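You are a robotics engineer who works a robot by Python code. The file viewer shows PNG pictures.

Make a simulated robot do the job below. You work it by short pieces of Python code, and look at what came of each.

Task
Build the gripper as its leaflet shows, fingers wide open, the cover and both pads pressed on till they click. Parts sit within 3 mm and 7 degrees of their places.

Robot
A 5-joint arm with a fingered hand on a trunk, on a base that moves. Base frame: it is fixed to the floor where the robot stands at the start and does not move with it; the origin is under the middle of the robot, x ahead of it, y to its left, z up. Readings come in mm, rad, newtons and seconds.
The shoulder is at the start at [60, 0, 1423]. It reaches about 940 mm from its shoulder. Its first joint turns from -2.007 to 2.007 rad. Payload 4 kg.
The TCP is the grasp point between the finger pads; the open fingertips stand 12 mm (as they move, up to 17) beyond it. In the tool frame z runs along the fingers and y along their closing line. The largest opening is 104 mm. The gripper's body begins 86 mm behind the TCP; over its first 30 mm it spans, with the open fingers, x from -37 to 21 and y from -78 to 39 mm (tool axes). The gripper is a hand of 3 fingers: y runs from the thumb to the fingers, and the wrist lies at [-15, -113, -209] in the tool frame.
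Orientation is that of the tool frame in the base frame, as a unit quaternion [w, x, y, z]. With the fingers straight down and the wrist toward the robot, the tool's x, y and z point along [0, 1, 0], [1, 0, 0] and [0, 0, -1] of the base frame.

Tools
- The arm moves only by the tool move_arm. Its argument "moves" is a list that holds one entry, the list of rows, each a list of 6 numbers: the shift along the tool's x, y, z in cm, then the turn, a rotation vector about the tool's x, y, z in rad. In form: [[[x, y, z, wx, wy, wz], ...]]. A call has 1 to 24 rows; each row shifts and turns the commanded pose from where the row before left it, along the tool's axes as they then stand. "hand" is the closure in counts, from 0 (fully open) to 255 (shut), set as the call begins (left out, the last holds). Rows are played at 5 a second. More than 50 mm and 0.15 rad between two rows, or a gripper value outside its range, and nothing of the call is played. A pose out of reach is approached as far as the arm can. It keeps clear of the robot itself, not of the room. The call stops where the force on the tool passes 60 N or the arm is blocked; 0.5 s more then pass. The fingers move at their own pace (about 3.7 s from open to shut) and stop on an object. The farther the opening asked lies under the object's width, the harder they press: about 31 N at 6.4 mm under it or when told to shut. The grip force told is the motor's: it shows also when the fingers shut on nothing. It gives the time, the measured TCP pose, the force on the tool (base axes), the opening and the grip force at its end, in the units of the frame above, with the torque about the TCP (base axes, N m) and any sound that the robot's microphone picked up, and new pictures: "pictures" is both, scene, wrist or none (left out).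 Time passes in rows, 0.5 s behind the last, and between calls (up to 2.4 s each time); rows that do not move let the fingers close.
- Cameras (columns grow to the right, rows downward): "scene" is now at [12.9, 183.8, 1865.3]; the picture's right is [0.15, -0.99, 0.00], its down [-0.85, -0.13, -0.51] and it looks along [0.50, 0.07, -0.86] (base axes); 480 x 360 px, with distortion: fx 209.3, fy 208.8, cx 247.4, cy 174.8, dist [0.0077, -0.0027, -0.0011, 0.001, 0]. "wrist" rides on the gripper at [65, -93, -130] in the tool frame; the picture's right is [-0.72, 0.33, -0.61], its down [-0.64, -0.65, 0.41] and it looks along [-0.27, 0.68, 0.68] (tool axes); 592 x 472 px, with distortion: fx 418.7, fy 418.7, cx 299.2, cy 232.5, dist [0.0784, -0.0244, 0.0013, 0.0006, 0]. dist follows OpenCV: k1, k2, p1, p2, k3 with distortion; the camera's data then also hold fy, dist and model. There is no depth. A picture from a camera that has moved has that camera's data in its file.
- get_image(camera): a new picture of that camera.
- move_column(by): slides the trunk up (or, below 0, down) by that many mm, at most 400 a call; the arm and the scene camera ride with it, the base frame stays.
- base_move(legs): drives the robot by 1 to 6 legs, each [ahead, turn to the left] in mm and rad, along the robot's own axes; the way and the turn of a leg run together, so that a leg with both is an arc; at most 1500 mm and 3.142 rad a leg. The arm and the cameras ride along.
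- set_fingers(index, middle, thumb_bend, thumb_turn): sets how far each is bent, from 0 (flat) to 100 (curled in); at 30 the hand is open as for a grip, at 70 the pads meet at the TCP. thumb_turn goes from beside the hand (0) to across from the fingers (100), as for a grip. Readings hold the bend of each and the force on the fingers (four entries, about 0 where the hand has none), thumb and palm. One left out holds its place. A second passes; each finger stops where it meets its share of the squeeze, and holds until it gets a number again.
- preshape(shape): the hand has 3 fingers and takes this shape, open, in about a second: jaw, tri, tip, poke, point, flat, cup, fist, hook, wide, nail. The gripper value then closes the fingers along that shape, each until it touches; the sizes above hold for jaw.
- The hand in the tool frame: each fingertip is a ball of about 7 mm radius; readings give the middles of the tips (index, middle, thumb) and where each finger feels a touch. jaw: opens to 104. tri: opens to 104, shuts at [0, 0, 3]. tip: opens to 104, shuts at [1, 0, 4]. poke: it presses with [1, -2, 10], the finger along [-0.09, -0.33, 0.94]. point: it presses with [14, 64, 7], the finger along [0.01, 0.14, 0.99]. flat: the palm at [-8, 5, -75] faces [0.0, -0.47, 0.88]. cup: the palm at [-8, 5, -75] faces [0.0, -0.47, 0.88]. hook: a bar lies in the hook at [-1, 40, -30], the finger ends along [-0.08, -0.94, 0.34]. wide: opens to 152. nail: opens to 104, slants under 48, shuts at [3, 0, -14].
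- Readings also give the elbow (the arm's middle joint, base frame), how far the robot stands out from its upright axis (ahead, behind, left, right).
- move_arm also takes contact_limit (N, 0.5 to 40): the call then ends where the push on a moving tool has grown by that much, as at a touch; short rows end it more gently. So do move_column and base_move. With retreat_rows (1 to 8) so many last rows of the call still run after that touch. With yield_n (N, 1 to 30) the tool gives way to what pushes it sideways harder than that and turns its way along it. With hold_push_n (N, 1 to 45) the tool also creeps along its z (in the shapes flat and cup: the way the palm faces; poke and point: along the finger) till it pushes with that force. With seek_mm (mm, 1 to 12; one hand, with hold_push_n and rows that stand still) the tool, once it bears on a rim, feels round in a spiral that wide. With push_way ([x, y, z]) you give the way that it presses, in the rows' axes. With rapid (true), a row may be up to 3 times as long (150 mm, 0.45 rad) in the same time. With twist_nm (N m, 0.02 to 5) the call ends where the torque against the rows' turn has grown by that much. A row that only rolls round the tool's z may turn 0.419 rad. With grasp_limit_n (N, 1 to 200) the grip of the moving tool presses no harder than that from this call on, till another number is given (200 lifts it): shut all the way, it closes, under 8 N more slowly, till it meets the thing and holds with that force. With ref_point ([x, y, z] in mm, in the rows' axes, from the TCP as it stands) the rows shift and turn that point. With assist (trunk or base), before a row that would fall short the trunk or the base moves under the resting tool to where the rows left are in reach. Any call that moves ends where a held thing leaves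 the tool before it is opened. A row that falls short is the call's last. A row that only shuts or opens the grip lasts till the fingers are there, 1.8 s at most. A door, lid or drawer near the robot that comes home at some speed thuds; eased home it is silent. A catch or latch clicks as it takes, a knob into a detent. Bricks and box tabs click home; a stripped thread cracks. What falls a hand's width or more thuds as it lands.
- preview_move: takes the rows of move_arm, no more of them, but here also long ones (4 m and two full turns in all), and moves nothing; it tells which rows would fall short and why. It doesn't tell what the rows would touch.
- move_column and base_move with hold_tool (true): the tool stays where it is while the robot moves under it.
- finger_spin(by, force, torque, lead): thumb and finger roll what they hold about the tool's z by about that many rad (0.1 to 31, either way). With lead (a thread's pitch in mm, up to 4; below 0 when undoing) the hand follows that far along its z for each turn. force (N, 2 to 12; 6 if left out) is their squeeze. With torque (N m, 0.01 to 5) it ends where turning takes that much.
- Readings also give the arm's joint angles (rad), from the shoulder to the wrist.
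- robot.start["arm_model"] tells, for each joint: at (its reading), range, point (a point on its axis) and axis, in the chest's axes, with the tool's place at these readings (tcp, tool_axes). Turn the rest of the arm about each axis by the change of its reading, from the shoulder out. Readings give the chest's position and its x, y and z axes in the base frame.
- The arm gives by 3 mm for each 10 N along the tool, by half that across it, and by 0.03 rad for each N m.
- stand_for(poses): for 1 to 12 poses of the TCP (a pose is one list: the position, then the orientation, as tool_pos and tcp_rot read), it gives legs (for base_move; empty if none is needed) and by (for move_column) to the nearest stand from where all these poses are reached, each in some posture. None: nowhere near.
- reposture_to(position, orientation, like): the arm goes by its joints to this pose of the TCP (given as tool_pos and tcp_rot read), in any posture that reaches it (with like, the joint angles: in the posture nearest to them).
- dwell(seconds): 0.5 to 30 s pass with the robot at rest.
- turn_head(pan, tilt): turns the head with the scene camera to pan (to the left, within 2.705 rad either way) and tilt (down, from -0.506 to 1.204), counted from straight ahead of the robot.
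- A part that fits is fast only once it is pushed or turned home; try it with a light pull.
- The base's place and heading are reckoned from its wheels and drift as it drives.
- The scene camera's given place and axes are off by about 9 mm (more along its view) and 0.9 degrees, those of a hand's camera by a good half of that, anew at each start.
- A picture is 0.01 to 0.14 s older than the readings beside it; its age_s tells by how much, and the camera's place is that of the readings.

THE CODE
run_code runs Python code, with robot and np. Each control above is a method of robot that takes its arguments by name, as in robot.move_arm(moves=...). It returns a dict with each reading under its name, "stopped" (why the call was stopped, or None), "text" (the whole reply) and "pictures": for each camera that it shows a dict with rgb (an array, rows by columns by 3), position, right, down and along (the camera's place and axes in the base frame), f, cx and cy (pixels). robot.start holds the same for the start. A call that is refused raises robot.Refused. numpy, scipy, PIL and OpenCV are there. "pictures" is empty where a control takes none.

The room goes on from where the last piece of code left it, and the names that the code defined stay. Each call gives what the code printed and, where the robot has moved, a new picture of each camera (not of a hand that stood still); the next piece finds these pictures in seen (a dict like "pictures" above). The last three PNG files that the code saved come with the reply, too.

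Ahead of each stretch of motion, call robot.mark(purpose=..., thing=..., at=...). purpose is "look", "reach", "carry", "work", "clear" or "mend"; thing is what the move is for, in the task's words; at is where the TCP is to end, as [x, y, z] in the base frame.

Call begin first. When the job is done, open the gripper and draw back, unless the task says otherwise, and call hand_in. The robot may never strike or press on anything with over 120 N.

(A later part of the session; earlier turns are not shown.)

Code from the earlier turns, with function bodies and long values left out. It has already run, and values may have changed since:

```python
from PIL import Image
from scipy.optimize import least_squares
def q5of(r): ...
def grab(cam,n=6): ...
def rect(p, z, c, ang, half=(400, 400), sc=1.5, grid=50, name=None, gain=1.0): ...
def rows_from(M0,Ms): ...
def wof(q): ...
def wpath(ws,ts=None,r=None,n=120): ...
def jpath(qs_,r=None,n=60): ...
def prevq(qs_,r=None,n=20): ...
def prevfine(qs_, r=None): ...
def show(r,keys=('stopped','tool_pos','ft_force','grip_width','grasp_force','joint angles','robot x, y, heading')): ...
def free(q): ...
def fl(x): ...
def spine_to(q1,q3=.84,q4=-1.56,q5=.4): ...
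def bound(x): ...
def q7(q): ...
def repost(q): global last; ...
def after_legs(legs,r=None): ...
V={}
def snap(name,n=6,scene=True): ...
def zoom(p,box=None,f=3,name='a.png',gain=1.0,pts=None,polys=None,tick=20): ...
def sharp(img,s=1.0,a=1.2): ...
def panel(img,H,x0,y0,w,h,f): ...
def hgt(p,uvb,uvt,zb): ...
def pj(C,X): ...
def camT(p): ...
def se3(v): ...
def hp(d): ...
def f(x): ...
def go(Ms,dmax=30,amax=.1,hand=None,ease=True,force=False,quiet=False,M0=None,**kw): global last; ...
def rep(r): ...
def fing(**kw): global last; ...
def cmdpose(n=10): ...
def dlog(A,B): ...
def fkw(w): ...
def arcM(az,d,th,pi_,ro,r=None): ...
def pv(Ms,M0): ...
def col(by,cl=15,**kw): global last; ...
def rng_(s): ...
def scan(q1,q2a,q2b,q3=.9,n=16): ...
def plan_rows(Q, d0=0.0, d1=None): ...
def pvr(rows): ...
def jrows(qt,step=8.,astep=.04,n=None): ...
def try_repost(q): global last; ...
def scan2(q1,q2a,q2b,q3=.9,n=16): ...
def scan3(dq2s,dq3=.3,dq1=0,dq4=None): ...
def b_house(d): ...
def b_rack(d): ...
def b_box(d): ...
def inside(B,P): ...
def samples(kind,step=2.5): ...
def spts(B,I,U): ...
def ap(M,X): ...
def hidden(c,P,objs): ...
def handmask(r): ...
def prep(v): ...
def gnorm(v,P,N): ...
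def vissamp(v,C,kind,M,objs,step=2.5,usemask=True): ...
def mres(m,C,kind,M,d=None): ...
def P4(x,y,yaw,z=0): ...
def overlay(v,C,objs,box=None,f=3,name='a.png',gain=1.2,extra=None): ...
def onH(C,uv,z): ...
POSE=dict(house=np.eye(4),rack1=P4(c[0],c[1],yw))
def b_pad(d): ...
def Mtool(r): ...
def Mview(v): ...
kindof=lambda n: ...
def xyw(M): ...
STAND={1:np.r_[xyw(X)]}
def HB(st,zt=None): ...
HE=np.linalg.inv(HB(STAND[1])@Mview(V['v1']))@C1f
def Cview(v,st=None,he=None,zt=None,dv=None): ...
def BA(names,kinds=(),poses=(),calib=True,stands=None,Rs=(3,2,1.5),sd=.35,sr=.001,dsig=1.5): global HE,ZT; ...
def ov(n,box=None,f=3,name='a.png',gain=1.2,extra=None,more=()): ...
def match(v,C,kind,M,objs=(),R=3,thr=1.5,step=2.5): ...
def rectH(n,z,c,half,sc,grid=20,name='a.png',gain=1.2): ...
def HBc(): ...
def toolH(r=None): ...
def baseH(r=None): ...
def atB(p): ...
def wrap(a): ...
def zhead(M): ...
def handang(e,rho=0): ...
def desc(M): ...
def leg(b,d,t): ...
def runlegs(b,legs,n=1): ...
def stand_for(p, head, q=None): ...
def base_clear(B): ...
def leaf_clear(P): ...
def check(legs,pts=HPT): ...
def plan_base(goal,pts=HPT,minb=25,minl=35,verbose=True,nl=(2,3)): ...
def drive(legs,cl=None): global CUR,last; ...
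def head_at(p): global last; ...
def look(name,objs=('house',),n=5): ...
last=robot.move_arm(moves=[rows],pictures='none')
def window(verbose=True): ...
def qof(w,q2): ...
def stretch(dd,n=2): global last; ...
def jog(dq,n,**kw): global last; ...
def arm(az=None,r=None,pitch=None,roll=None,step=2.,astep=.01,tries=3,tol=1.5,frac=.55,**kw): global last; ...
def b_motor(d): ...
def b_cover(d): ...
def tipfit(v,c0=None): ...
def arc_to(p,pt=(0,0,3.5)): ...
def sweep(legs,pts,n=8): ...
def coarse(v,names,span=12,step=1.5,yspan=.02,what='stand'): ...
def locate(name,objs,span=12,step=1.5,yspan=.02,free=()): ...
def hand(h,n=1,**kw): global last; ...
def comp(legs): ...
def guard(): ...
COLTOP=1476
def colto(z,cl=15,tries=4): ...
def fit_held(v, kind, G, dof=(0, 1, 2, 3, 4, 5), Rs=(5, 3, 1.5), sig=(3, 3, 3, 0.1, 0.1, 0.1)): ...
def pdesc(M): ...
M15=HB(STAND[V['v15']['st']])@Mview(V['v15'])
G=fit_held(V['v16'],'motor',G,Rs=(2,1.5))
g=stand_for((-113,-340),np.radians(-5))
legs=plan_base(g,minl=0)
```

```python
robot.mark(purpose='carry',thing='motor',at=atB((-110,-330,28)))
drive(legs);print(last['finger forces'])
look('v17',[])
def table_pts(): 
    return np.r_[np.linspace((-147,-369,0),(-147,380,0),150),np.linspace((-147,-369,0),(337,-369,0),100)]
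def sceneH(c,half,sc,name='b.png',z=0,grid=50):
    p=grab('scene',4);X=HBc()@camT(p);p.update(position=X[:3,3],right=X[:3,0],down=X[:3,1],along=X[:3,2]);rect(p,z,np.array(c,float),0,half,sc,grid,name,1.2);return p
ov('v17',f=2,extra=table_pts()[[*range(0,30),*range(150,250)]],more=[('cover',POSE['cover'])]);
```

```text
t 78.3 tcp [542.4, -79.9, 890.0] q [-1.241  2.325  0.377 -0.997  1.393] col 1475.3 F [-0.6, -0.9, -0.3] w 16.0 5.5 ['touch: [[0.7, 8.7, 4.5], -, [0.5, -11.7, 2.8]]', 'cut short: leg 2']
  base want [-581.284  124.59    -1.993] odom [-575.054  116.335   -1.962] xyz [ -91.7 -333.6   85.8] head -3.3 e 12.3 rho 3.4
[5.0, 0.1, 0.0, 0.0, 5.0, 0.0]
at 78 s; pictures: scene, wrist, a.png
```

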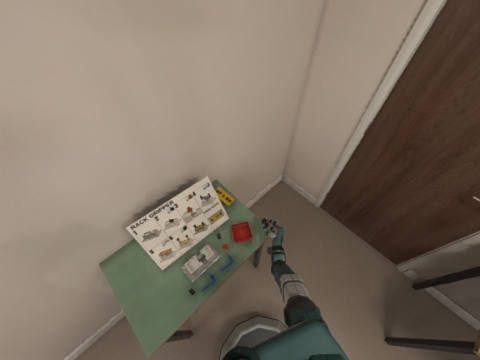

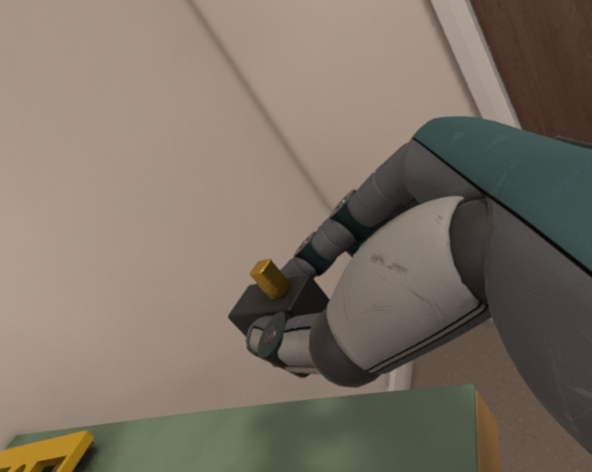

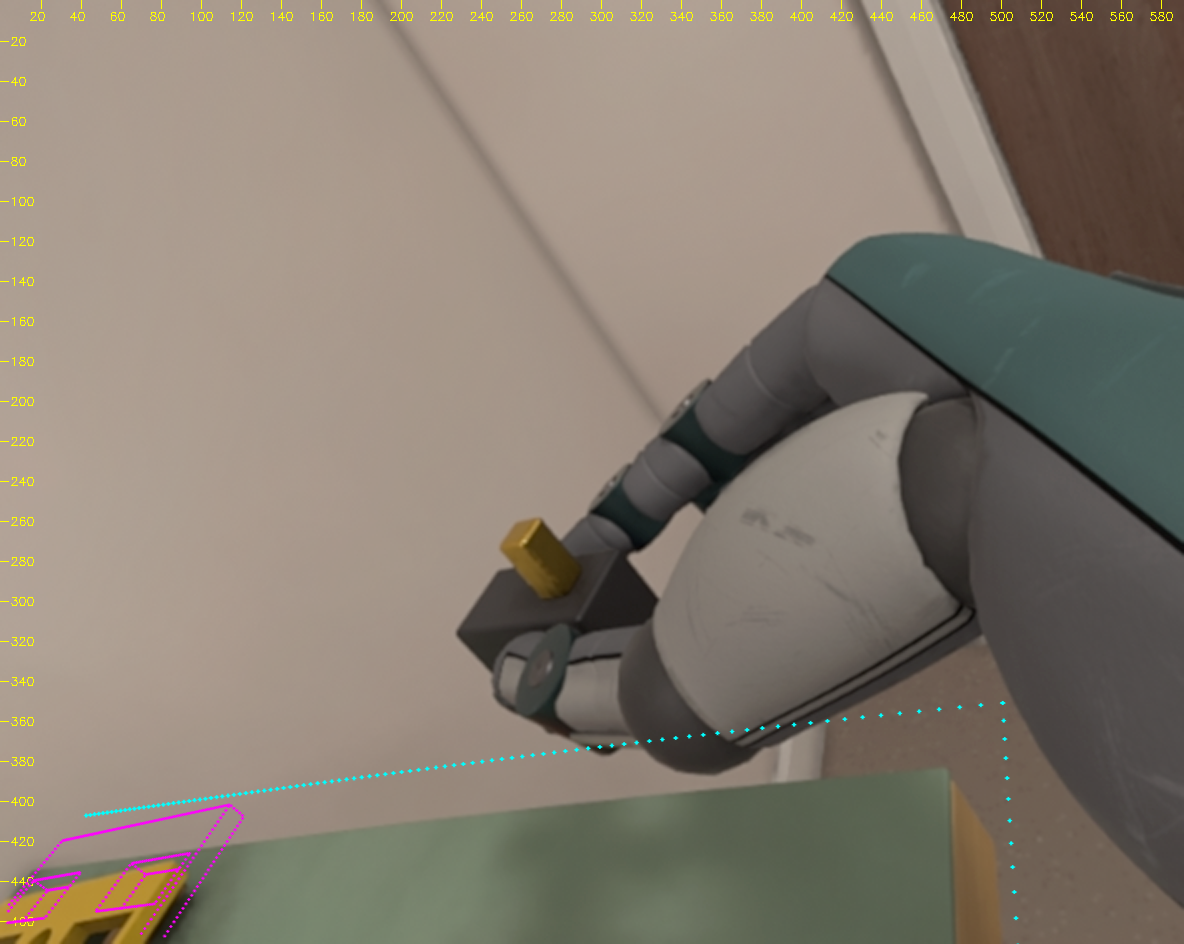

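```python
def fixstand(n,pairs):
    v=V[n];P=np.array([p for p,u in pairs],float);U=np.array([u for p,u in pairs],float);M0=toolH()
    o=least_squares(lambda x:(pj(Cview(v,x),P)-U).ravel(),STAND[v['st']],x_scale=[1,1,.002]);STAND[v['st']]=o.x;print('res',o.fun.round(1),desc(toolH()),'shift',dlog(M0,toolH())[[0,1,5]])
fixstand('v17',[((-147,-368,0),(473,384)),((337,-370,0),(16,435)),(ap(POSE['cover'],(-28.9,67.2,7.6))[0],(87,430))])
legs=arc_to((-108,-330),G[:3,3]);print(check(legs))
```

```text
res [ 0.4 -0.8 -0.  -2.2 -1.7  1.5] xyz [-103.8 -350.3   85.8] head -4.9 e 12.3 rho 3.4 shift [-12.053 -16.759 -28.019]
arc [-69.033  -0.088] final head -9.889418608700213
(np.float64(67.48946836273433), np.float64(208.99424587178885))
at 78 s; pictures: none, as the robot has not moved
```

```python
drive([[-8,.028]],4);print(pdesc(toolH()@G))
z=(toolH()@G)[2,3]
colto(last['chest position'][2]-z-4,2.0);print(pdesc(toolH()@G),last['finger forces'])
```

```text
t 79.1 tcp [547.0, -53.7, 888.7] q [-1.241  2.325  0.377 -0.997  1.391] col 1476.7 F [-1.4, 0.4, 0.0] w 16.0 6.2 ['touch: [[1.0, 8.3, 4.4], -, [0.2, -11.8, 2.2]]']
  base want [-571.16   120.293   -1.962] odom [-569.902  120.251   -1.962] xyz [ -87.2 -330.2   87.2] head -3.2 e 12.4 rho 3.5
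xyz [ -79.7 -331.3   57.2] tilt(x,y) [0.8 0.4] yaw 81.4
t 83.6 tcp [547.7, -53.2, 829.2] q [-1.241  2.32   0.382 -0.998  1.393] col 1416.0 F [-0.3, 0.1, 0.3] w 16.3 5.1 ['touch: [[1.1, 7.8, 4.2], -, [-0.6, -11.7, 1.6]]', 'stopped: the force on the tool changed by as much as was asked; the commanded pose is now the measured one']
xyz [ -79.6 -332.4   -2. ] tilt(x,y) [0.7 0.4] yaw 81.4 [5.2, 0.0, 0.0, 0.1, 5.2, 0.1]
at 84 s; pictures: scene, wrist
```

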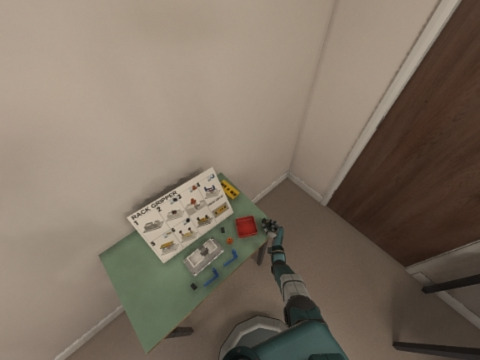

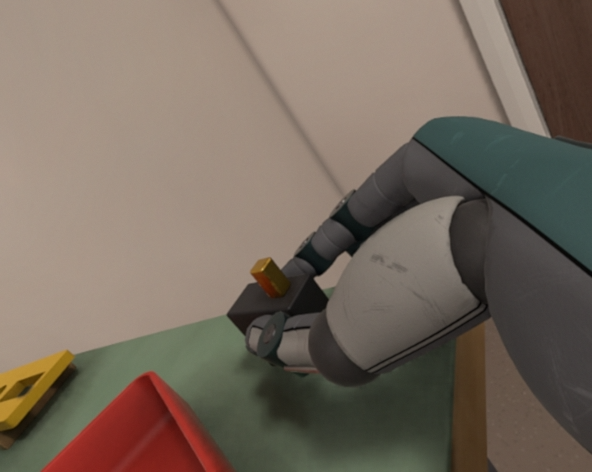

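```python
robot.mark(purpose='clear',thing='motor',at=atB((-87,-330,87)))
hand(150,2)
POSE['motor']=P4(-80.5,-331.5,np.radians(81.4));look('v18',['motor'])
colto(COLTOP)
C=Cview(V['v18']);print([onH(C,uv,0) for uv in [(452,470),(455,345),(225,315),(80,353)]],[(z,onH(C,(151,371),z),onH(C,(232,470),z),onH(C,(42,470),z)) for z in (20,25,30)])
BA(['v18'],poses=['motor'],calib=False,stands=[],Rs=(4,2))
ov('v18',(0,220,500,472),2.5,gain=1.6);
```

```text
t 85.0 tcp [547.7, -53.2, 828.9] q [-1.241  2.321  0.38  -0.998  1.393] col 1416.0 F [0.0, -0.4, -0.4] w 43.1 0.1 ['mean force: [-0.15, 0.0, 0.46]']
   [[-0.2, 28.6, 3.6], [-9.1, -3.8, -47.2], [0.5, -30.1, 3.0]] [0.1, 0.0, 0.0, 0.0, 0.0, 0.1]
t 85.9 tcp [548.0, -53.2, 829.6] q [-1.241  2.314  0.391 -1.002  1.393] col 1416.2 F [-0.4, -0.2, 0.1] w 43.1 0.0 ["stopped: the arm was blocked (arm near the robot's body); the commanded pose is now the measured one"]
t 86.5 tcp [548.1, -53.1, 828.9] q [-1.241  2.334  0.354 -0.984  1.393] col 1416.2 F [0.0, 0.9, 0.1] w 43.1 0.0 []
t 90.8 tcp [549.1, -53.8, 889.2] q [-1.241  2.318  0.384 -0.998  1.393] col 1474.7 F [-0.5, -0.6, -0.8] w 43.1 0.0 []
[array([-147.149, -281.063,    0.   ]), array([-146.647, -322.318,    0.   ]), array([   0.311, -369.232,    0.   ]), array([ 179.685, -368.897,    0.   ])] [(20, array([   0.41 , -313.994,   20.   ]), array([ -87.777, -268.135,   20.   ]), array([  36.586, -266.135,   20.   ])), (25, array([ -10.289, -309.028,   25.   ]), array([ -93.718, -265.644,   25.   ]), array([  23.936, -263.751,   25.   ])), (30, array([ -20.988, -304.062,   30.   ]), array([ -99.659, -263.152,   30.   ]), array([  11.285, -261.368,   30.   ]))]
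('pose', 'motor') [ -80.331 -331.429    1.398] +- [0.547 0.508 0.006]
dv max [0.011 0.001 0.002 0.    0.    0.   ] [[('motor', 152, 0.24)]]
at 91 s; pictures: scene, wrist, a.png
```

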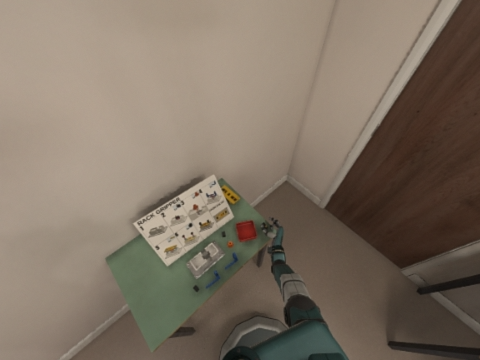

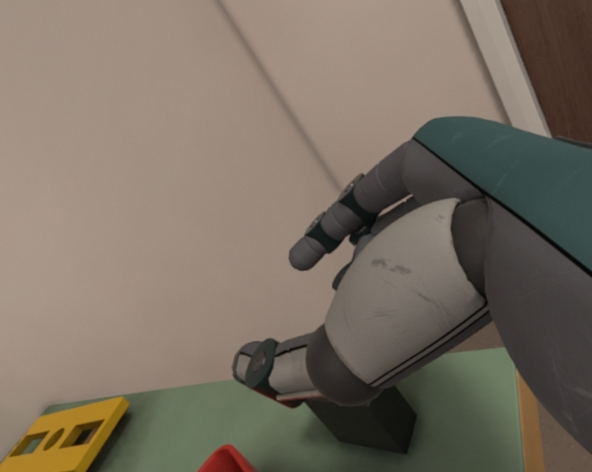

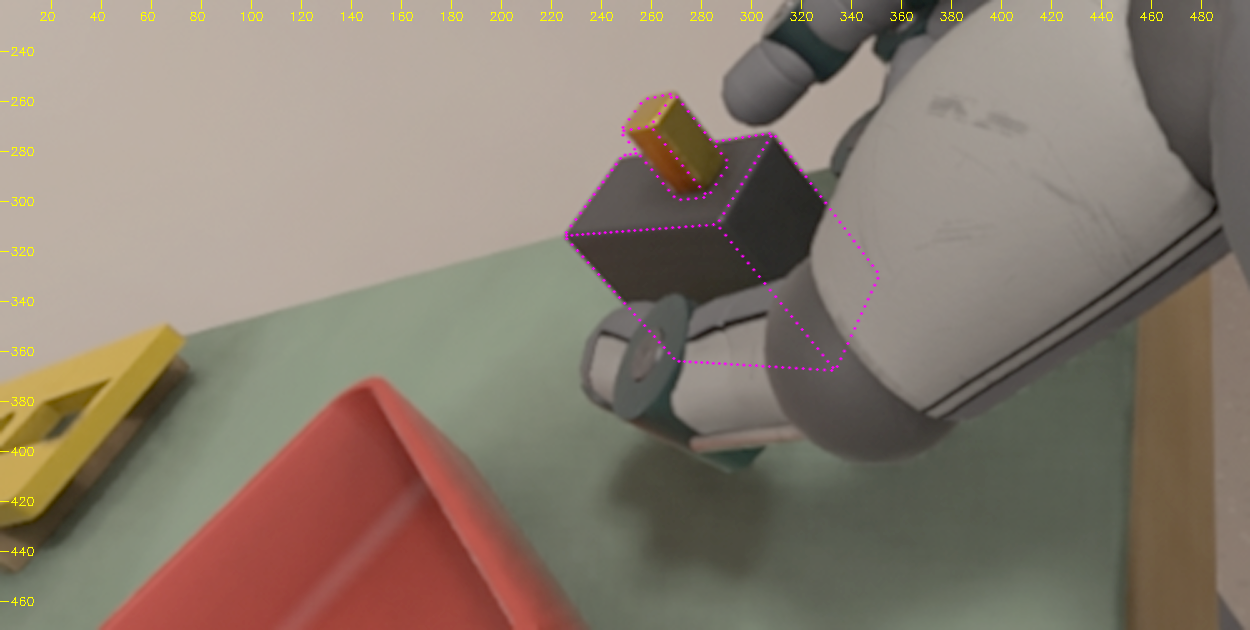

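```python
def colto(z,cl=15,tries=4):
    for i in range(tries):
        by=min(z,COLTOP)-last['chest position'][2];q=q5of(last)
        if i and abs(by)<1.5: break
        if (by>0 and q[1]<2.323) or (i and guard()):
            stretch(float(np.clip(((2.33 if by>0 else 2.323)-q[1])*348*(q[2]-.215),-.8,.8)))
        col(by,cl)
        if not guard(): break
    return not last['stopped']
a=onH(Cview(V['v3']),(304.5,281),0);POSE['rack2']=P4(a[0],a[1],-.09)@P4(23.2,-70.6,0)
for n in ('v3','v7'): V[n]['objs']=V[n]['objs']+['rack2']
BA(['v3','v7'],poses=['rack2'],calib=False,stands=[],Rs=(4,2,1.5))
g=leg(stand_for(POSE['rack2'][:2,3],np.radians(-5)),-50,-.11);legs=plan_base(g,minl=60)
print(sweep(legs,[[0,0,3]],4)[:,0].round(0))
```

```text
('pose', 'rack2') [ -89.783 -113.348   -0.12 ] +- [0.563 0.235 0.01 ]
dv max [0.205 0.246 0.386 0.    0.    0.001] [[('house', 308, 0.24), ('rack1', 343, 0.12), ('pad1', 147, 0.13), ('rack2', 79, 0.13)], [('house', 314, 0.24), ('rack1', 68, 0.36), ('rack2', 29, 0.52)]]
from [-569.946  120.161   -1.962] to [-536.394  396.967   -2.102] legs [[-89.67344721386262, 0.35504207608918614], [-196.1260083056765, -0.09787306774058493], [6.085142421373068, -0.39767015309000364]] clear (np.float64(59.08835632236929), np.float64(59.745609536564224))
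[[ -83. -331.   86.]
 [ -38. -265.   86.]
 [   2. -196.   86.]
 [  35. -123.   86.]
 [  62.  -47.   86.]
 [  58.  -13.   86.]
 [  55.   21.   86.]
 [  52.   55.   86.]
 [  51.   90.   86.]
 [  17.   32.   86.]
 [ -23.  -23.   86.]
 [ -68.  -73.   86.]
 [-118. -118.   86.]]
at 91 s; pictures: none, as the robot has not moved
```

```python
robot.mark(purpose='reach',thing='rack',at=atB(POSE['rack2'][:3,3]+[0,0,35]))
drive(legs);look('v19',['rack2']);ov('v19',f=2.2,more=[('cover',POSE['cover']),('motor',POSE['motor']),('house',np.eye(4))]);
```

```text
t 93.2 tcp [566.7, 158.1, 888.3] q [-1.244  2.342  0.339 -0.976  1.393] col 1475.1 F [-0.3, 0.1, -0.1] w 43.1 0.0 ["stopped in leg 1: the robot was blocked (arm near the robot's body); the commanded pose is now the measured one"]
  base want [-536.394  396.966   -2.102] odom [-551.84   179.372   -1.729] xyz [  20.1 -146.    85.8] head 10.3 e 12.3 rho 3.4
at 93 s; pictures: scene, wrist, a.png
```

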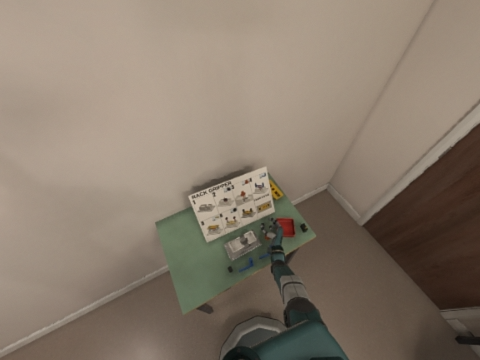

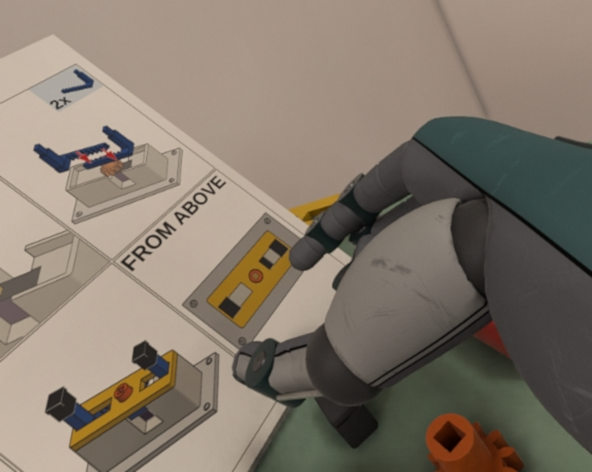

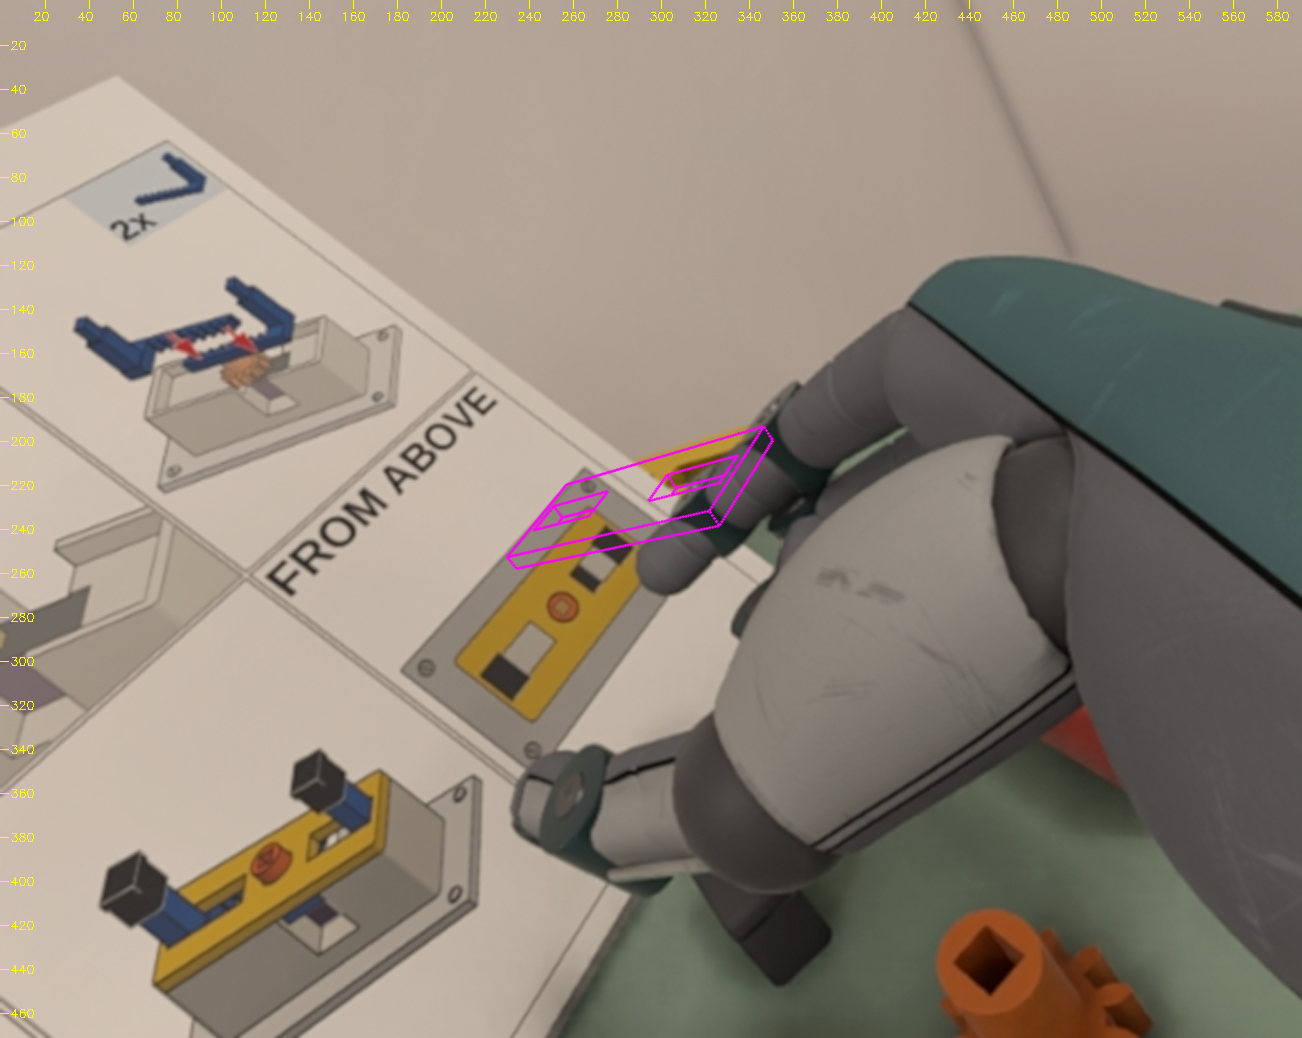

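```python
v=V['v19'];Image.fromarray(np.hstack([zoom(v['w'],(30,320,230,472),5,None,1.3),zoom(v['w'],(410,396,530,472),10,None,1.5,tick=10)[:,:1000]])).save('b.png')
def drive_to(g,minl=50,tries=3,**kw):
    for i in range(tries):
        legs=plan_base(g,minl=minl,**kw);cb,cl=check(legs)
        if cb<10 or cl<min(minl,30): print('NOT CLEAR');return
        drive(legs)
        if not guard(): return
drive_to(g,60)
look('v20',['rack2']);ov('v20',f=2,more=[('cover',POSE['cover']),('motor',POSE['motor']),('house',np.eye(4))]);
```

```text
from [-551.84   179.372   -1.729] to [-536.394  396.967   -2.102] legs [[-141.2296412985545, 0.11632215713382757], [-114.69830101329205, -0.1996496572042263], [39.24048440322611, -0.2903342259368879]] clear (np.float64(49.446381932627446), np.float64(51.612066055717385))
t 96.2 tcp [505.9, 353.0, 887.3] q [-1.244  2.344  0.335 -0.974  1.393] col 1476.1 F [0.4, 0.7, -0.6] w 43.1 0.0 ["stopped in leg 2: the robot was blocked (arm near the robot's body); the commanded pose is now the measured one"]
  base want [-536.394  396.967   -2.102] odom [-535.943  359.983   -1.69 ] xyz [51.4 54.7 86.6] head 12.5 e 12.3 rho 3.3
from [-535.943  359.983   -1.69 ] to [-536.394  396.967   -2.102] legs [[-75.68801745679512, -0.18667720598455823], [40.464039200680624, -0.22522030360737583]] clear (np.float64(47.86879645805266), np.float64(70.63763691787732))
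t 98.2 tcp [496.4, 336.9, 886.9] q [-1.243  2.349  0.325 -0.969  1.393] col 1475.7 F [0.3, -0.4, 0.3] w 43.1 0.0 ["stopped in leg 1: the robot was blocked (arm near the robot's body); the commanded pose is now the measured one"]
  base want [-536.394  396.967   -2.102] odom [-533.632  379.517   -1.749] xyz [36.  42.  86.2] head 9.1 e 12.3 rho 3.4
from [-533.632  379.517   -1.749] to [-536.394  396.967   -2.102] legs [[-56.48409923433205, -0.16832354443887187], [40.976342409110416, -0.18504988409189627]] clear (np.float64(46.93397075139535), np.float64(87.03086707251391))
t 100.2 tcp [488.0, 316.4, 889.1] q [-1.243  2.344  0.335 -0.974  1.393] col 1476.4 F [-0.7, 0.1, 0.1] w 43.1 0.1 ["stopped in leg 1: the robot was blocked (arm near the robot's body); the commanded pose is now the measured one"]
  base want [-536.394  396.967   -2.102] odom [-530.768  397.896   -1.807] xyz [19.6 27.5 87.2] head 5.7 e 12.3 rho 3.4
at 100 s; pictures: scene, wrist, b.png, a.png
```

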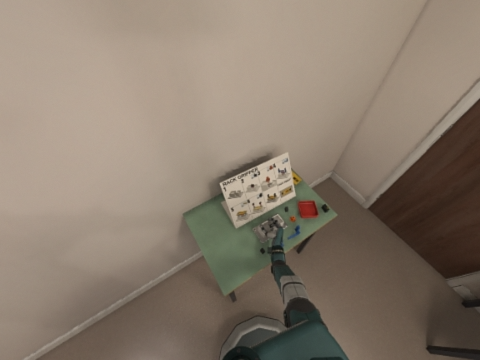

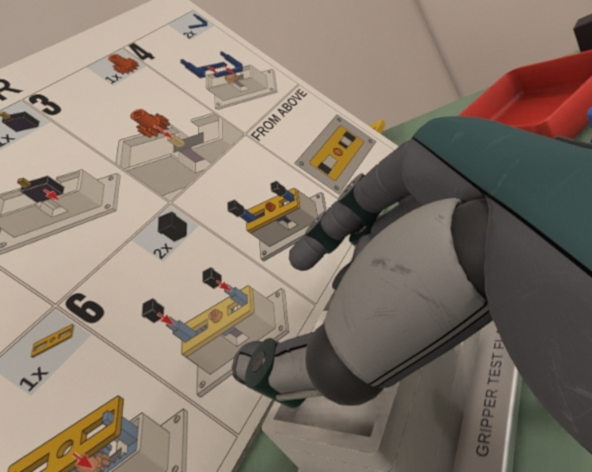

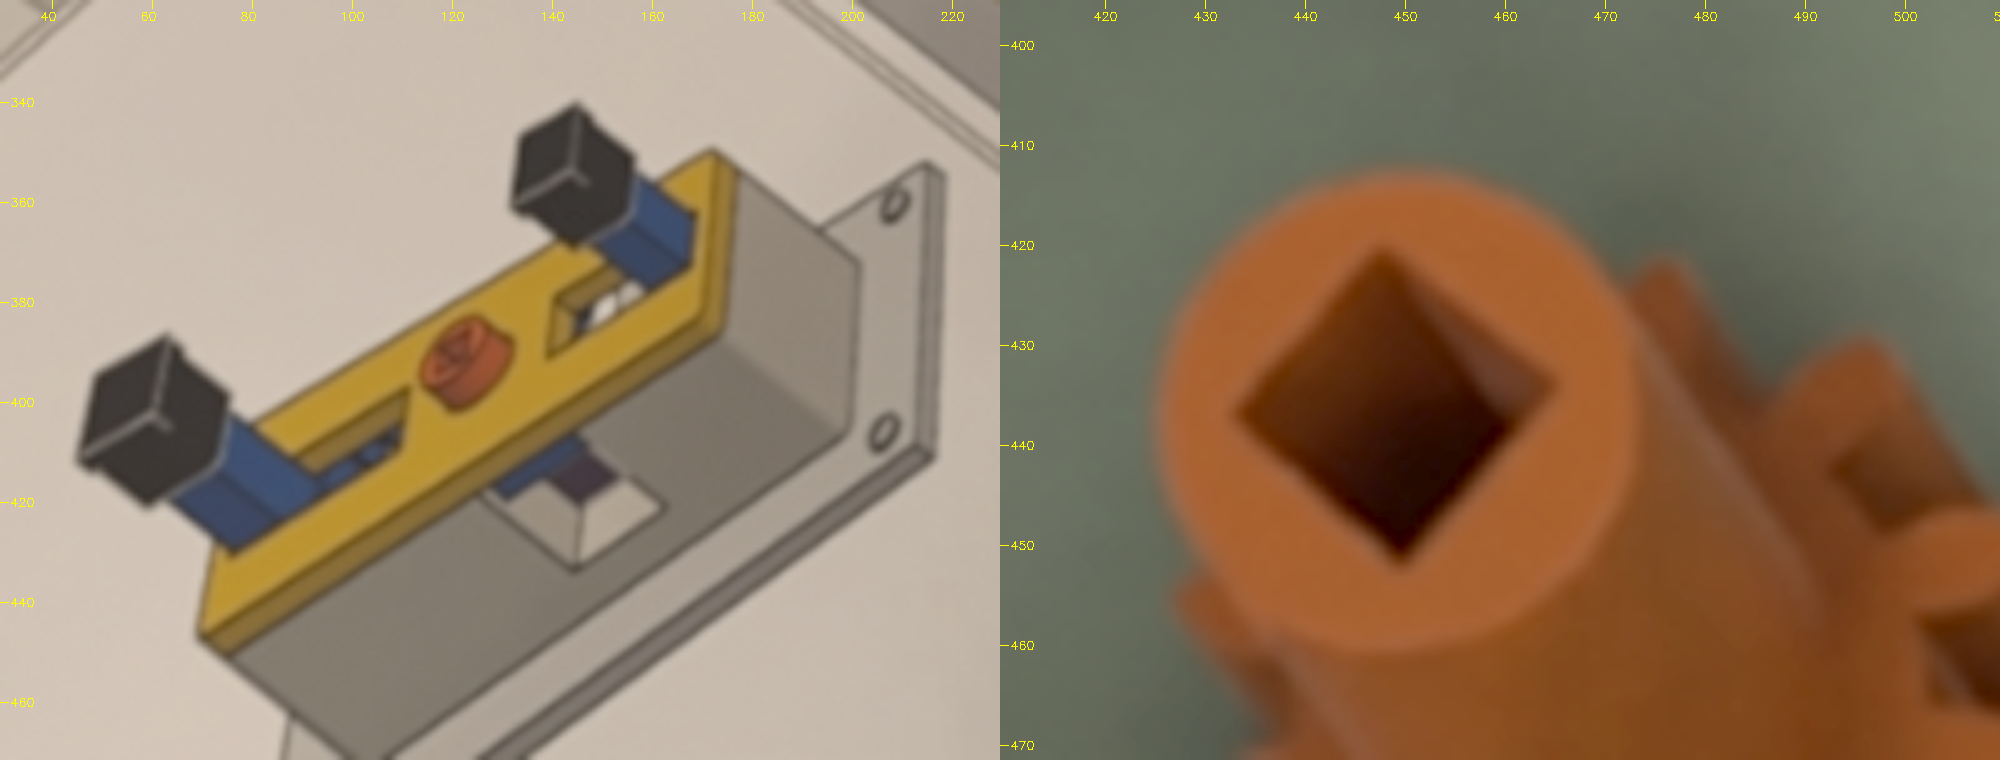

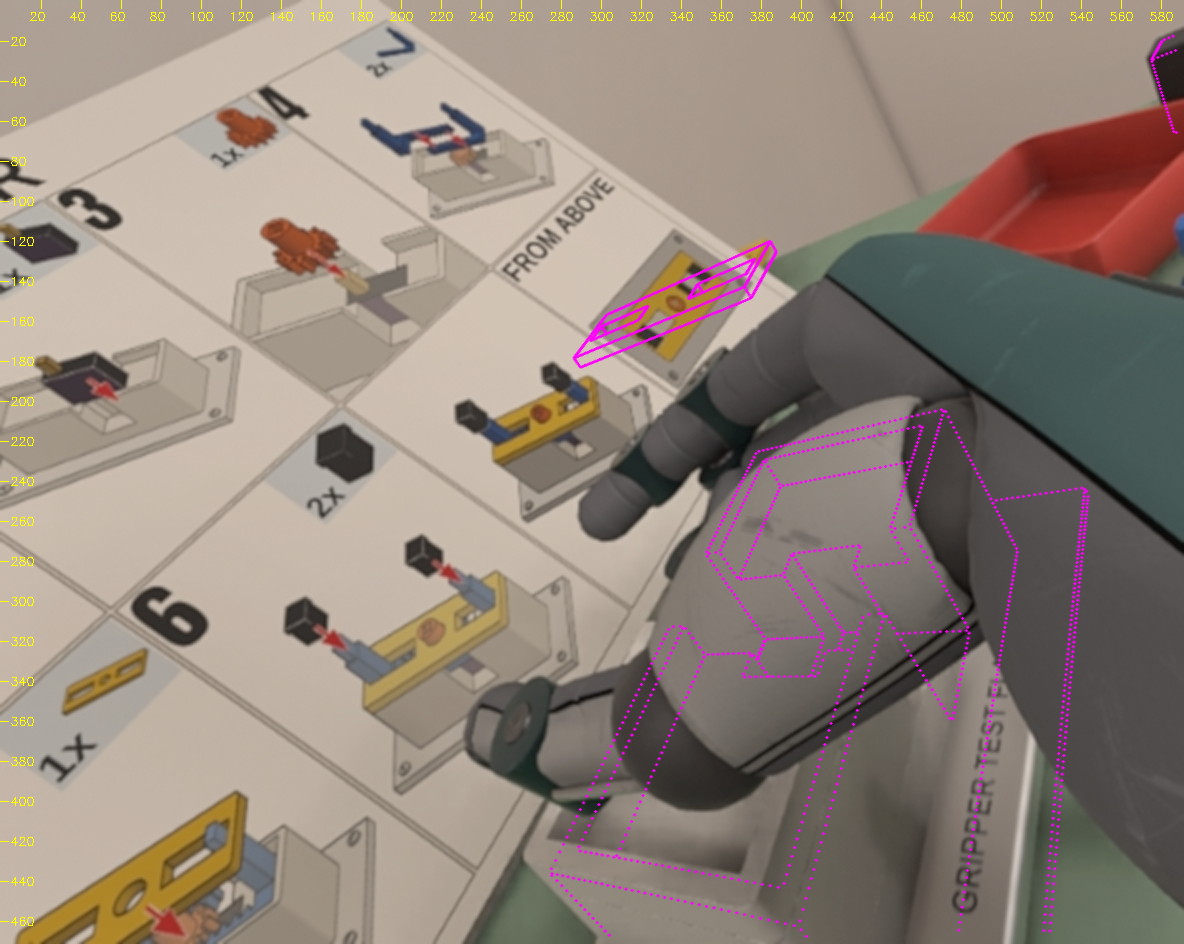

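```python
robot.mark(purpose='mend',thing='arm posture',at=fl(last['tool_pos']))
jog([0,-.018,0,.018,0],6);print(desc(toolH()))
robot.mark(purpose='reach',thing='rack',at=atB(POSE['rack2'][:3,3]+[0,0,35]))
drive_to(g,60,tries=1)
look('v21',['rack2']);ov('v21',f=2,more=[('cover',POSE['cover']),('motor',POSE['motor']),('house',np.eye(4))]);
```

```text
t 101.8 tcp [496.7, 316.6, 896.7] q [-1.243  2.314  0.36  -0.969  1.393] col 1476.4 F [-0.1, -0.4, -0.3] w 43.1 0.1 []
xyz [27.6 22.4 94.7] head 5.7 e 12.3 rho 3.4
from [-530.768  397.896   -1.807] to [-536.394  396.967   -2.102] legs [[-31.552936463597835, -0.14883588213085389], [34.5354445101885, -0.14622457696484256]] clear (np.float64(48.204832021621485), np.float64(98.65744318657104))
t 103.7 tcp [437.1, 123.9, 895.9] q [-1.243  2.313  0.361 -0.97   1.393] col 1475.5 F [0.4, 0.4, 0.1] w 43.1 0.1 []
  base want [-536.394  396.967   -2.102] odom [-538.827  398.45    -2.097] xyz [-108.8 -122.3   94.2] head -10.9 e 12.2 rho 3.4
at 104 s; pictures: scene, wrist, a.png
```

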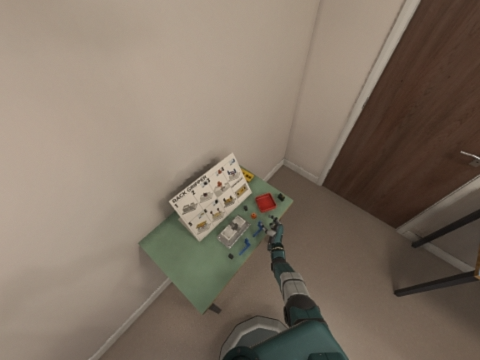

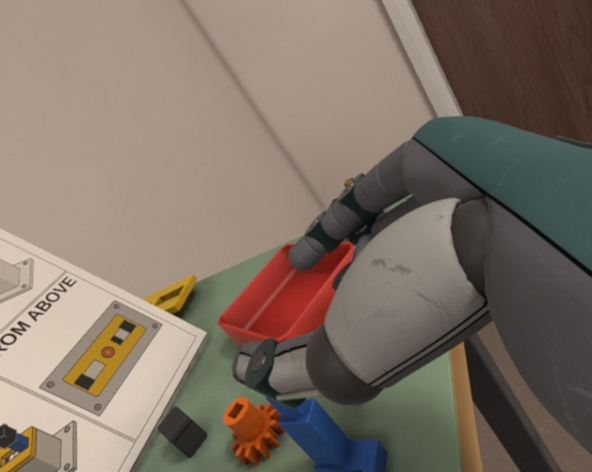

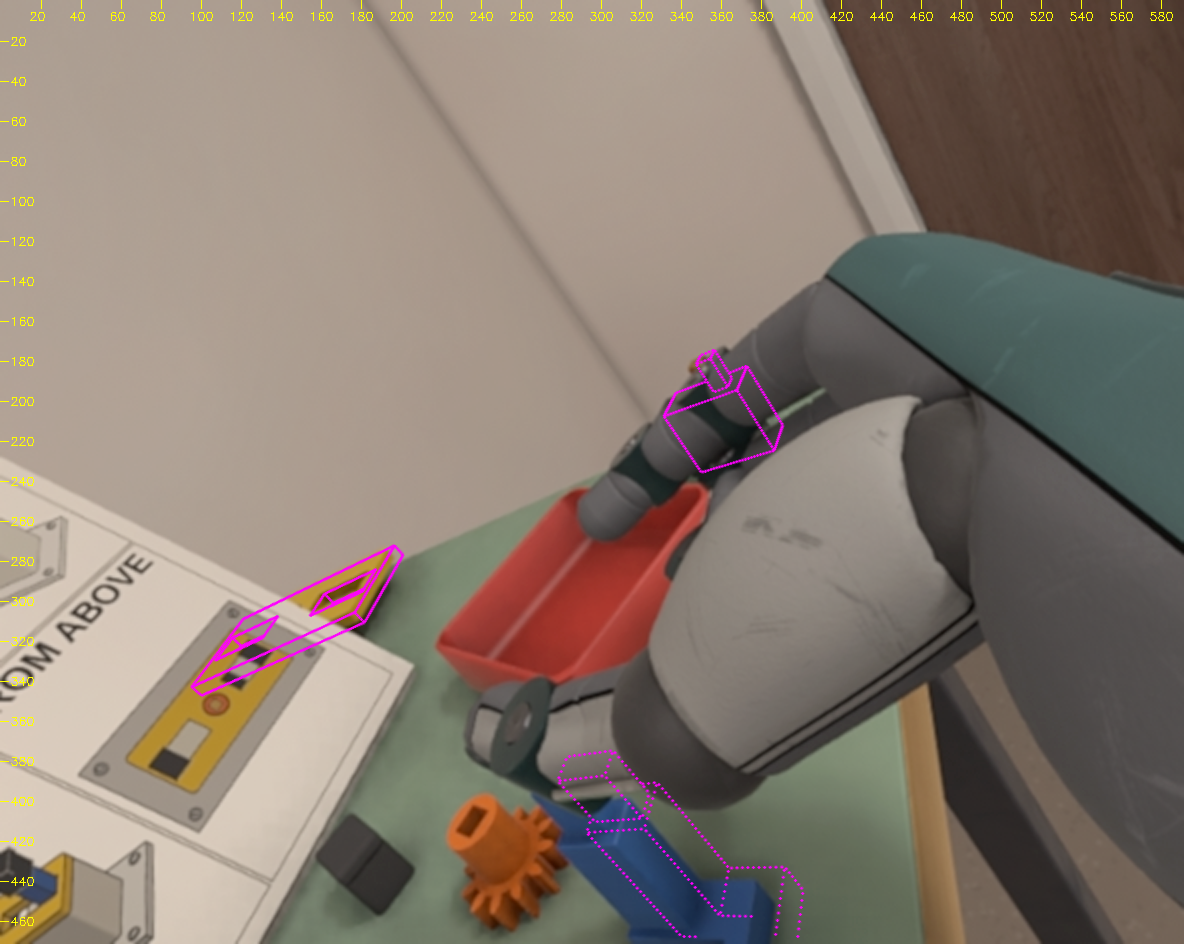

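```python
fixstand('v21',[(ap(POSE['rack2'],(-23.2,-5.7,9.2))[0],(376,440)),(ap(POSE['cover'],(-28.9,67.2,7.6))[0],(192.5,274.5))])
BA(['v21'],calib=False,Rs=(4,2,1.5));print(desc(toolH()),ap(np.linalg.inv(POSE['rack2'])@toolH(),last['fingertips']))
C=Cview(V['v21']);print('edge',[onH(C,uv,0)[:2] for uv in [(462,470),(448,350),(200,279),(300,236)]],'tray',[onH(C,uv,25)[:2] for uv in [(218,322),(284,245),(350,241),(280,341)]],onH(C,(237,343),0))
ov('v21',(140,372,400,472),7,gain=1.5,tick=10) if 0 else ov('v21',(140,372,400,472),7,gain=1.5);
```

```text
res [ 0.  0. -0. -0.] xyz [-116.8 -124.6   94.2] head -10.5 e 12.2 rho 3.4 shift [-8.042 -2.308  5.7  ]
('st', 12) [-562.464  -34.727   -0.476] +- [0.845 4.697 0.01 ]
dv max [0.02  0.001 0.004 0.    0.    0.   ] [[('rack2', 123, 0.17)]]
xyz [-116.2 -124.4   94.2] head -12.4 e 12.2 rho 3.4 [[-24.211 -42.998  94.913]
 [-73.106  -5.337  95.305]
 [-18.92   15.752  92.932]]
edge [array([-147.778, -103.565]), array([-149.186, -166.474]), array([ 152.157, -378.803]), array([  -4.623, -373.041])] tray [array([  31.648, -233.655]), array([ -15.094, -317.133]), array([ -92.147, -274.458]), array([ -47.295, -185.515])] [  29.215 -230.997    0.   ]
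at 104 s; pictures: a.png
```

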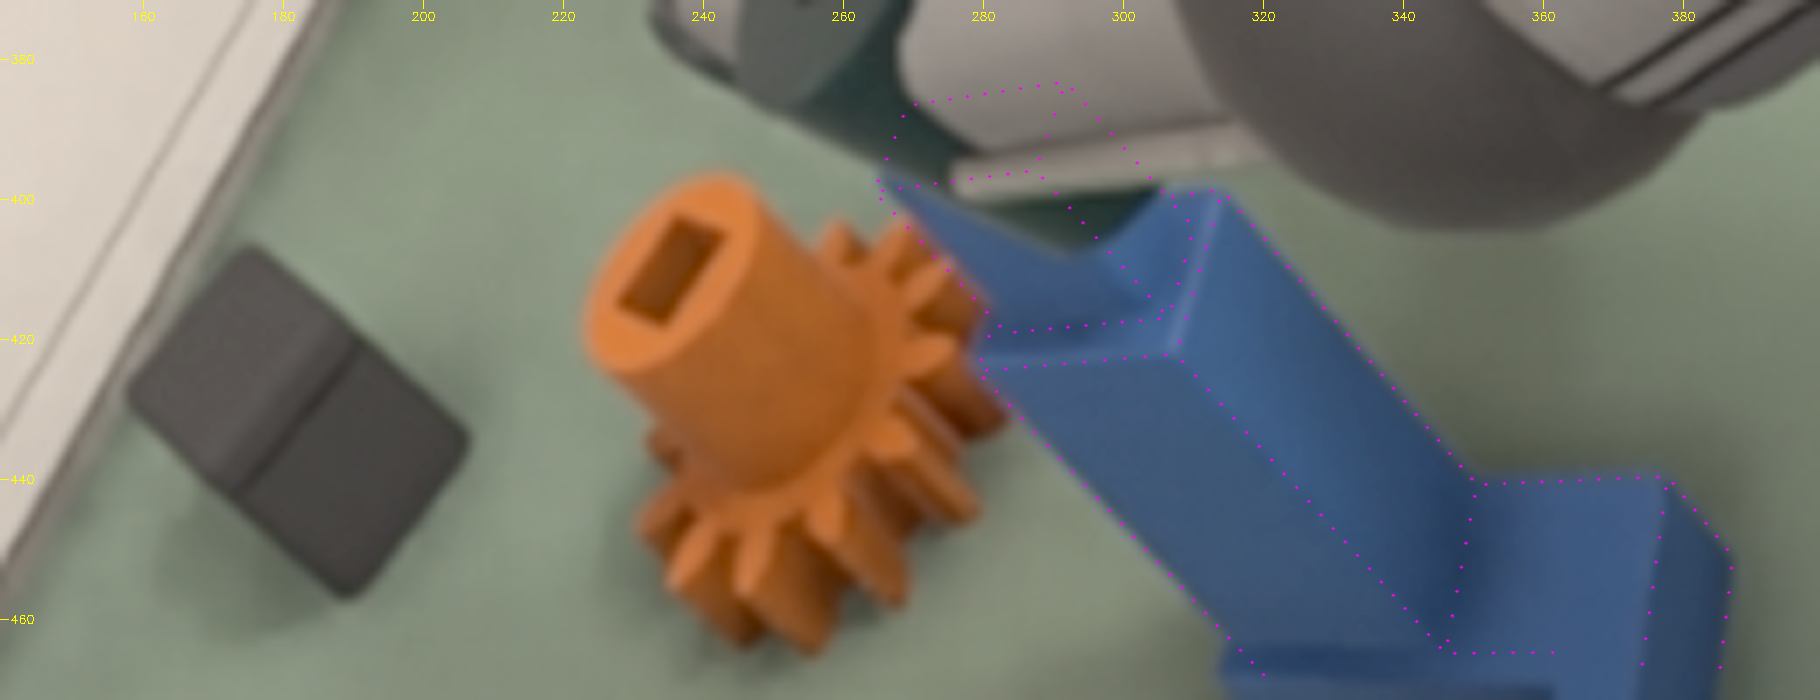

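```python
drive(comp(arc_to(ap(POSE['rack2'],(-1,0,0))[0])),4)
colto(last['chest position'][2]-(toolH()[2,3]-34),3)
locate('v22',['rack2'],5,1,.01)
ov('v22',(130,200,400,430),4,gain=1.5,extra=ap(toolH(),last['fingertips']));print(ap(np.linalg.inv(POSE['rack2'])@toolH(),last['fingertips']))
```

```text
arc [14.357  0.056] final head -9.196208722804212
t 105.0 tcp [452.2, 144.6, 895.9] q [-1.243  2.313  0.361 -0.97   1.393] col 1474.6 F [-0.1, 0.0, 0.2] w 43.1 0.0 []
  base want [-540.704  392.725   -2.065] odom [-533.79   392.348   -2.065] xyz [ -94.1 -113.2   93.5] head -9.0 e 12.3 rho 3.5
t 109.4 tcp [453.6, 144.5, 836.5] q [-1.243  2.318  0.351 -0.963  1.393] col 1415.9 F [-0.1, 0.9, -0.2] w 43.1 0.1 []
coarse 4.0 -0.01 [-1. -1.]
('st', 13) [-563.207  -53.394   -0.436] +- [0.445 3.615 0.007]
dv max [0.213 0.013 0.047 0.    0.    0.   ] [[('rack2', 153, 0.25)]]
tool xyz [ -92.3 -114.5   34.3] head -6.8 e 12.3 rho 3.4 shift [ 2.072  0.078 39.919]
[[  1.183 -30.053  34.819]
 [-51.181   2.612  35.325]
 [  0.662  28.933  32.872]]
at 109 s; pictures: scene, wrist, a.png
```

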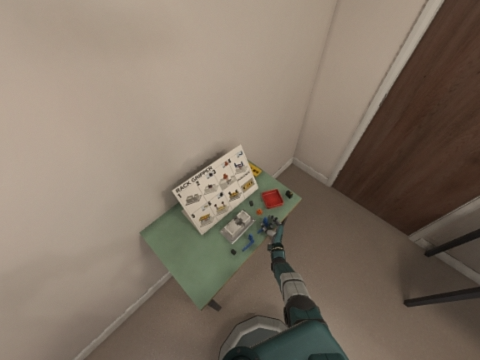

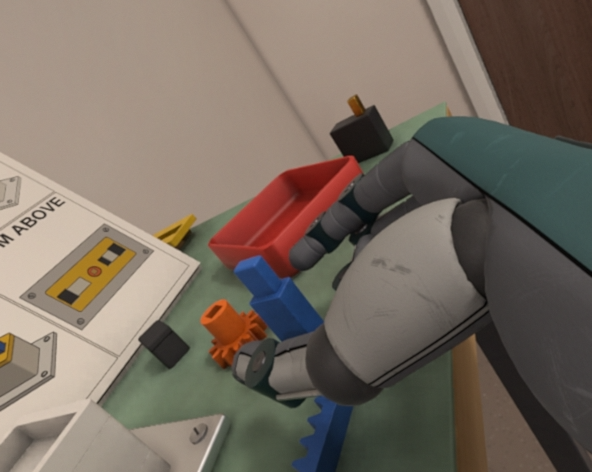

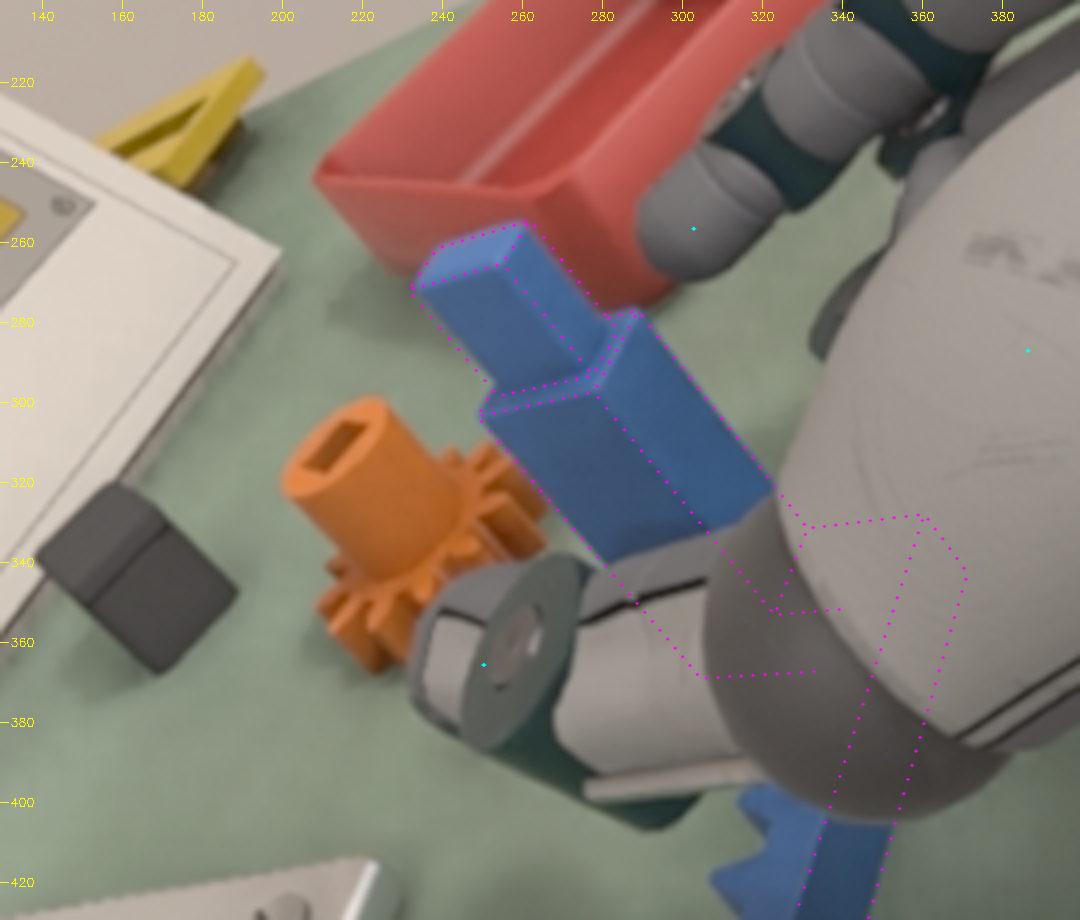

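```python
V['v22']['objs']=['house','rack2'];coarse(V['v22'],['house'],6,1,.02);BA(['v22'],poses=['rack2'],calib=False,Rs=(4,2,1.5))
hand(255,2)
robot.mark(purpose='carry',thing='rack',at=atB((-115,255,34)))
G=np.linalg.inv(toolH())@POSE['rack2']
colto(COLTOP)
v=look('v23',[]);G=fit_held(v,'rack',G);print(pdesc(toolH()@G),desc(toolH()))
g=stand_for((-115,255),np.radians(88));legs=plan_base(g,minl=60)
print(sweep(legs,ap(G,[[0,0,0],[-20,70,0]]),5).reshape(-1,6).round(0))
overlay(v,HE,[('rack',G)],(180,220,400,472),4);
```

```text
coarse 5.3 -0.01 [-1.  0.]
('st', 13) [-561.744  -46.526   -0.449] +- [0.573 3.549 0.006]
('pose', 'rack2') [ -88.943 -112.511   -0.131] +- [0.381 0.617 0.009]
dv max [0.332 0.02  0.073 0.    0.    0.001] [[('house', 97, 0.32), ('rack2', 151, 0.25)]]
t 111.7 tcp [453.6, 144.4, 836.7] q [-1.243  2.318  0.353 -0.965  1.395] col 1415.9 F [-0.1, 0.8, -0.4] w 4.4 12.2 ['mean force: [0.06, -0.06, 0.08]', 'touch: [[3.4, 2.0, 4.7], -, [0.5, -10.3, 4.1]]']
   [[3.4, 6.2, 4.6], [-9.3, -4.1, -53.7], [0.7, -14.3, 3.1]] [11.4, 0.1, 0.0, 0.1, 11.5, 0.0]
t 112.4 tcp [453.6, 144.4, 836.3] q [-1.243  2.325  0.337 -0.956  1.393] col 1415.9 F [0.1, 0.1, 0.3] w 4.3 11.9 ['touch: [[1.1, 2.3, 4.0], -, [0.7, -10.4, 2.8]]']
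t 116.6 tcp [452.6, 143.3, 896.3] q [-1.243  2.323  0.339 -0.958  1.393] col 1475.8 F [-0.3, 1.3, -1.3] w 4.3 12.1 ['touch: [[1.0, 1.2, 4.4], -, [0.7, -10.0, 3.4]]']
held fit [ 0.03  -0.361 -0.888  0.033  0.032  0.002] +- [1.475 1.655 0.869 0.02  0.024 0.024] 48 0.21
xyz [ -88.  -113.5   60.1] tilt(x,y) [ 1.6 -2. ] yaw -7.3 xyz [ -91.1 -113.6   94.7] head -7.5 e 12.2 rho 3.4
from [-544.793  381.267   -2.038] to [-564.256 -243.841   -0.371] legs [[591.5098230680712, 0.7146145437694433], [68.71880742414604, 0.9518313482479122]] clear (np.float64(68.79552487413895), np.float64(35.40779458510252))
[[ -88. -113.   60.  -99.  -42.   63.]
 [ -68. -152.   60.  -89.  -83.   63.]
 [ -42. -188.   60.  -73. -122.   63.]
 [ -12. -220.   60.  -51. -159.   63.]
 [  23. -247.   60.  -25. -192.   63.]
 [  61. -269.   60.    6. -221.   63.]
 [  68. -154.   60.    5. -118.   63.]
 [  52.  -39.   60.  -16.  -16.   63.]
 [  16.   70.   60.  -56.   80.   63.]
 [ -41.  170.   60. -113.  166.   63.]
 [-115.  258.   60. -186.  240.   63.]]
at 117 s; pictures: scene, wrist, a.png
```

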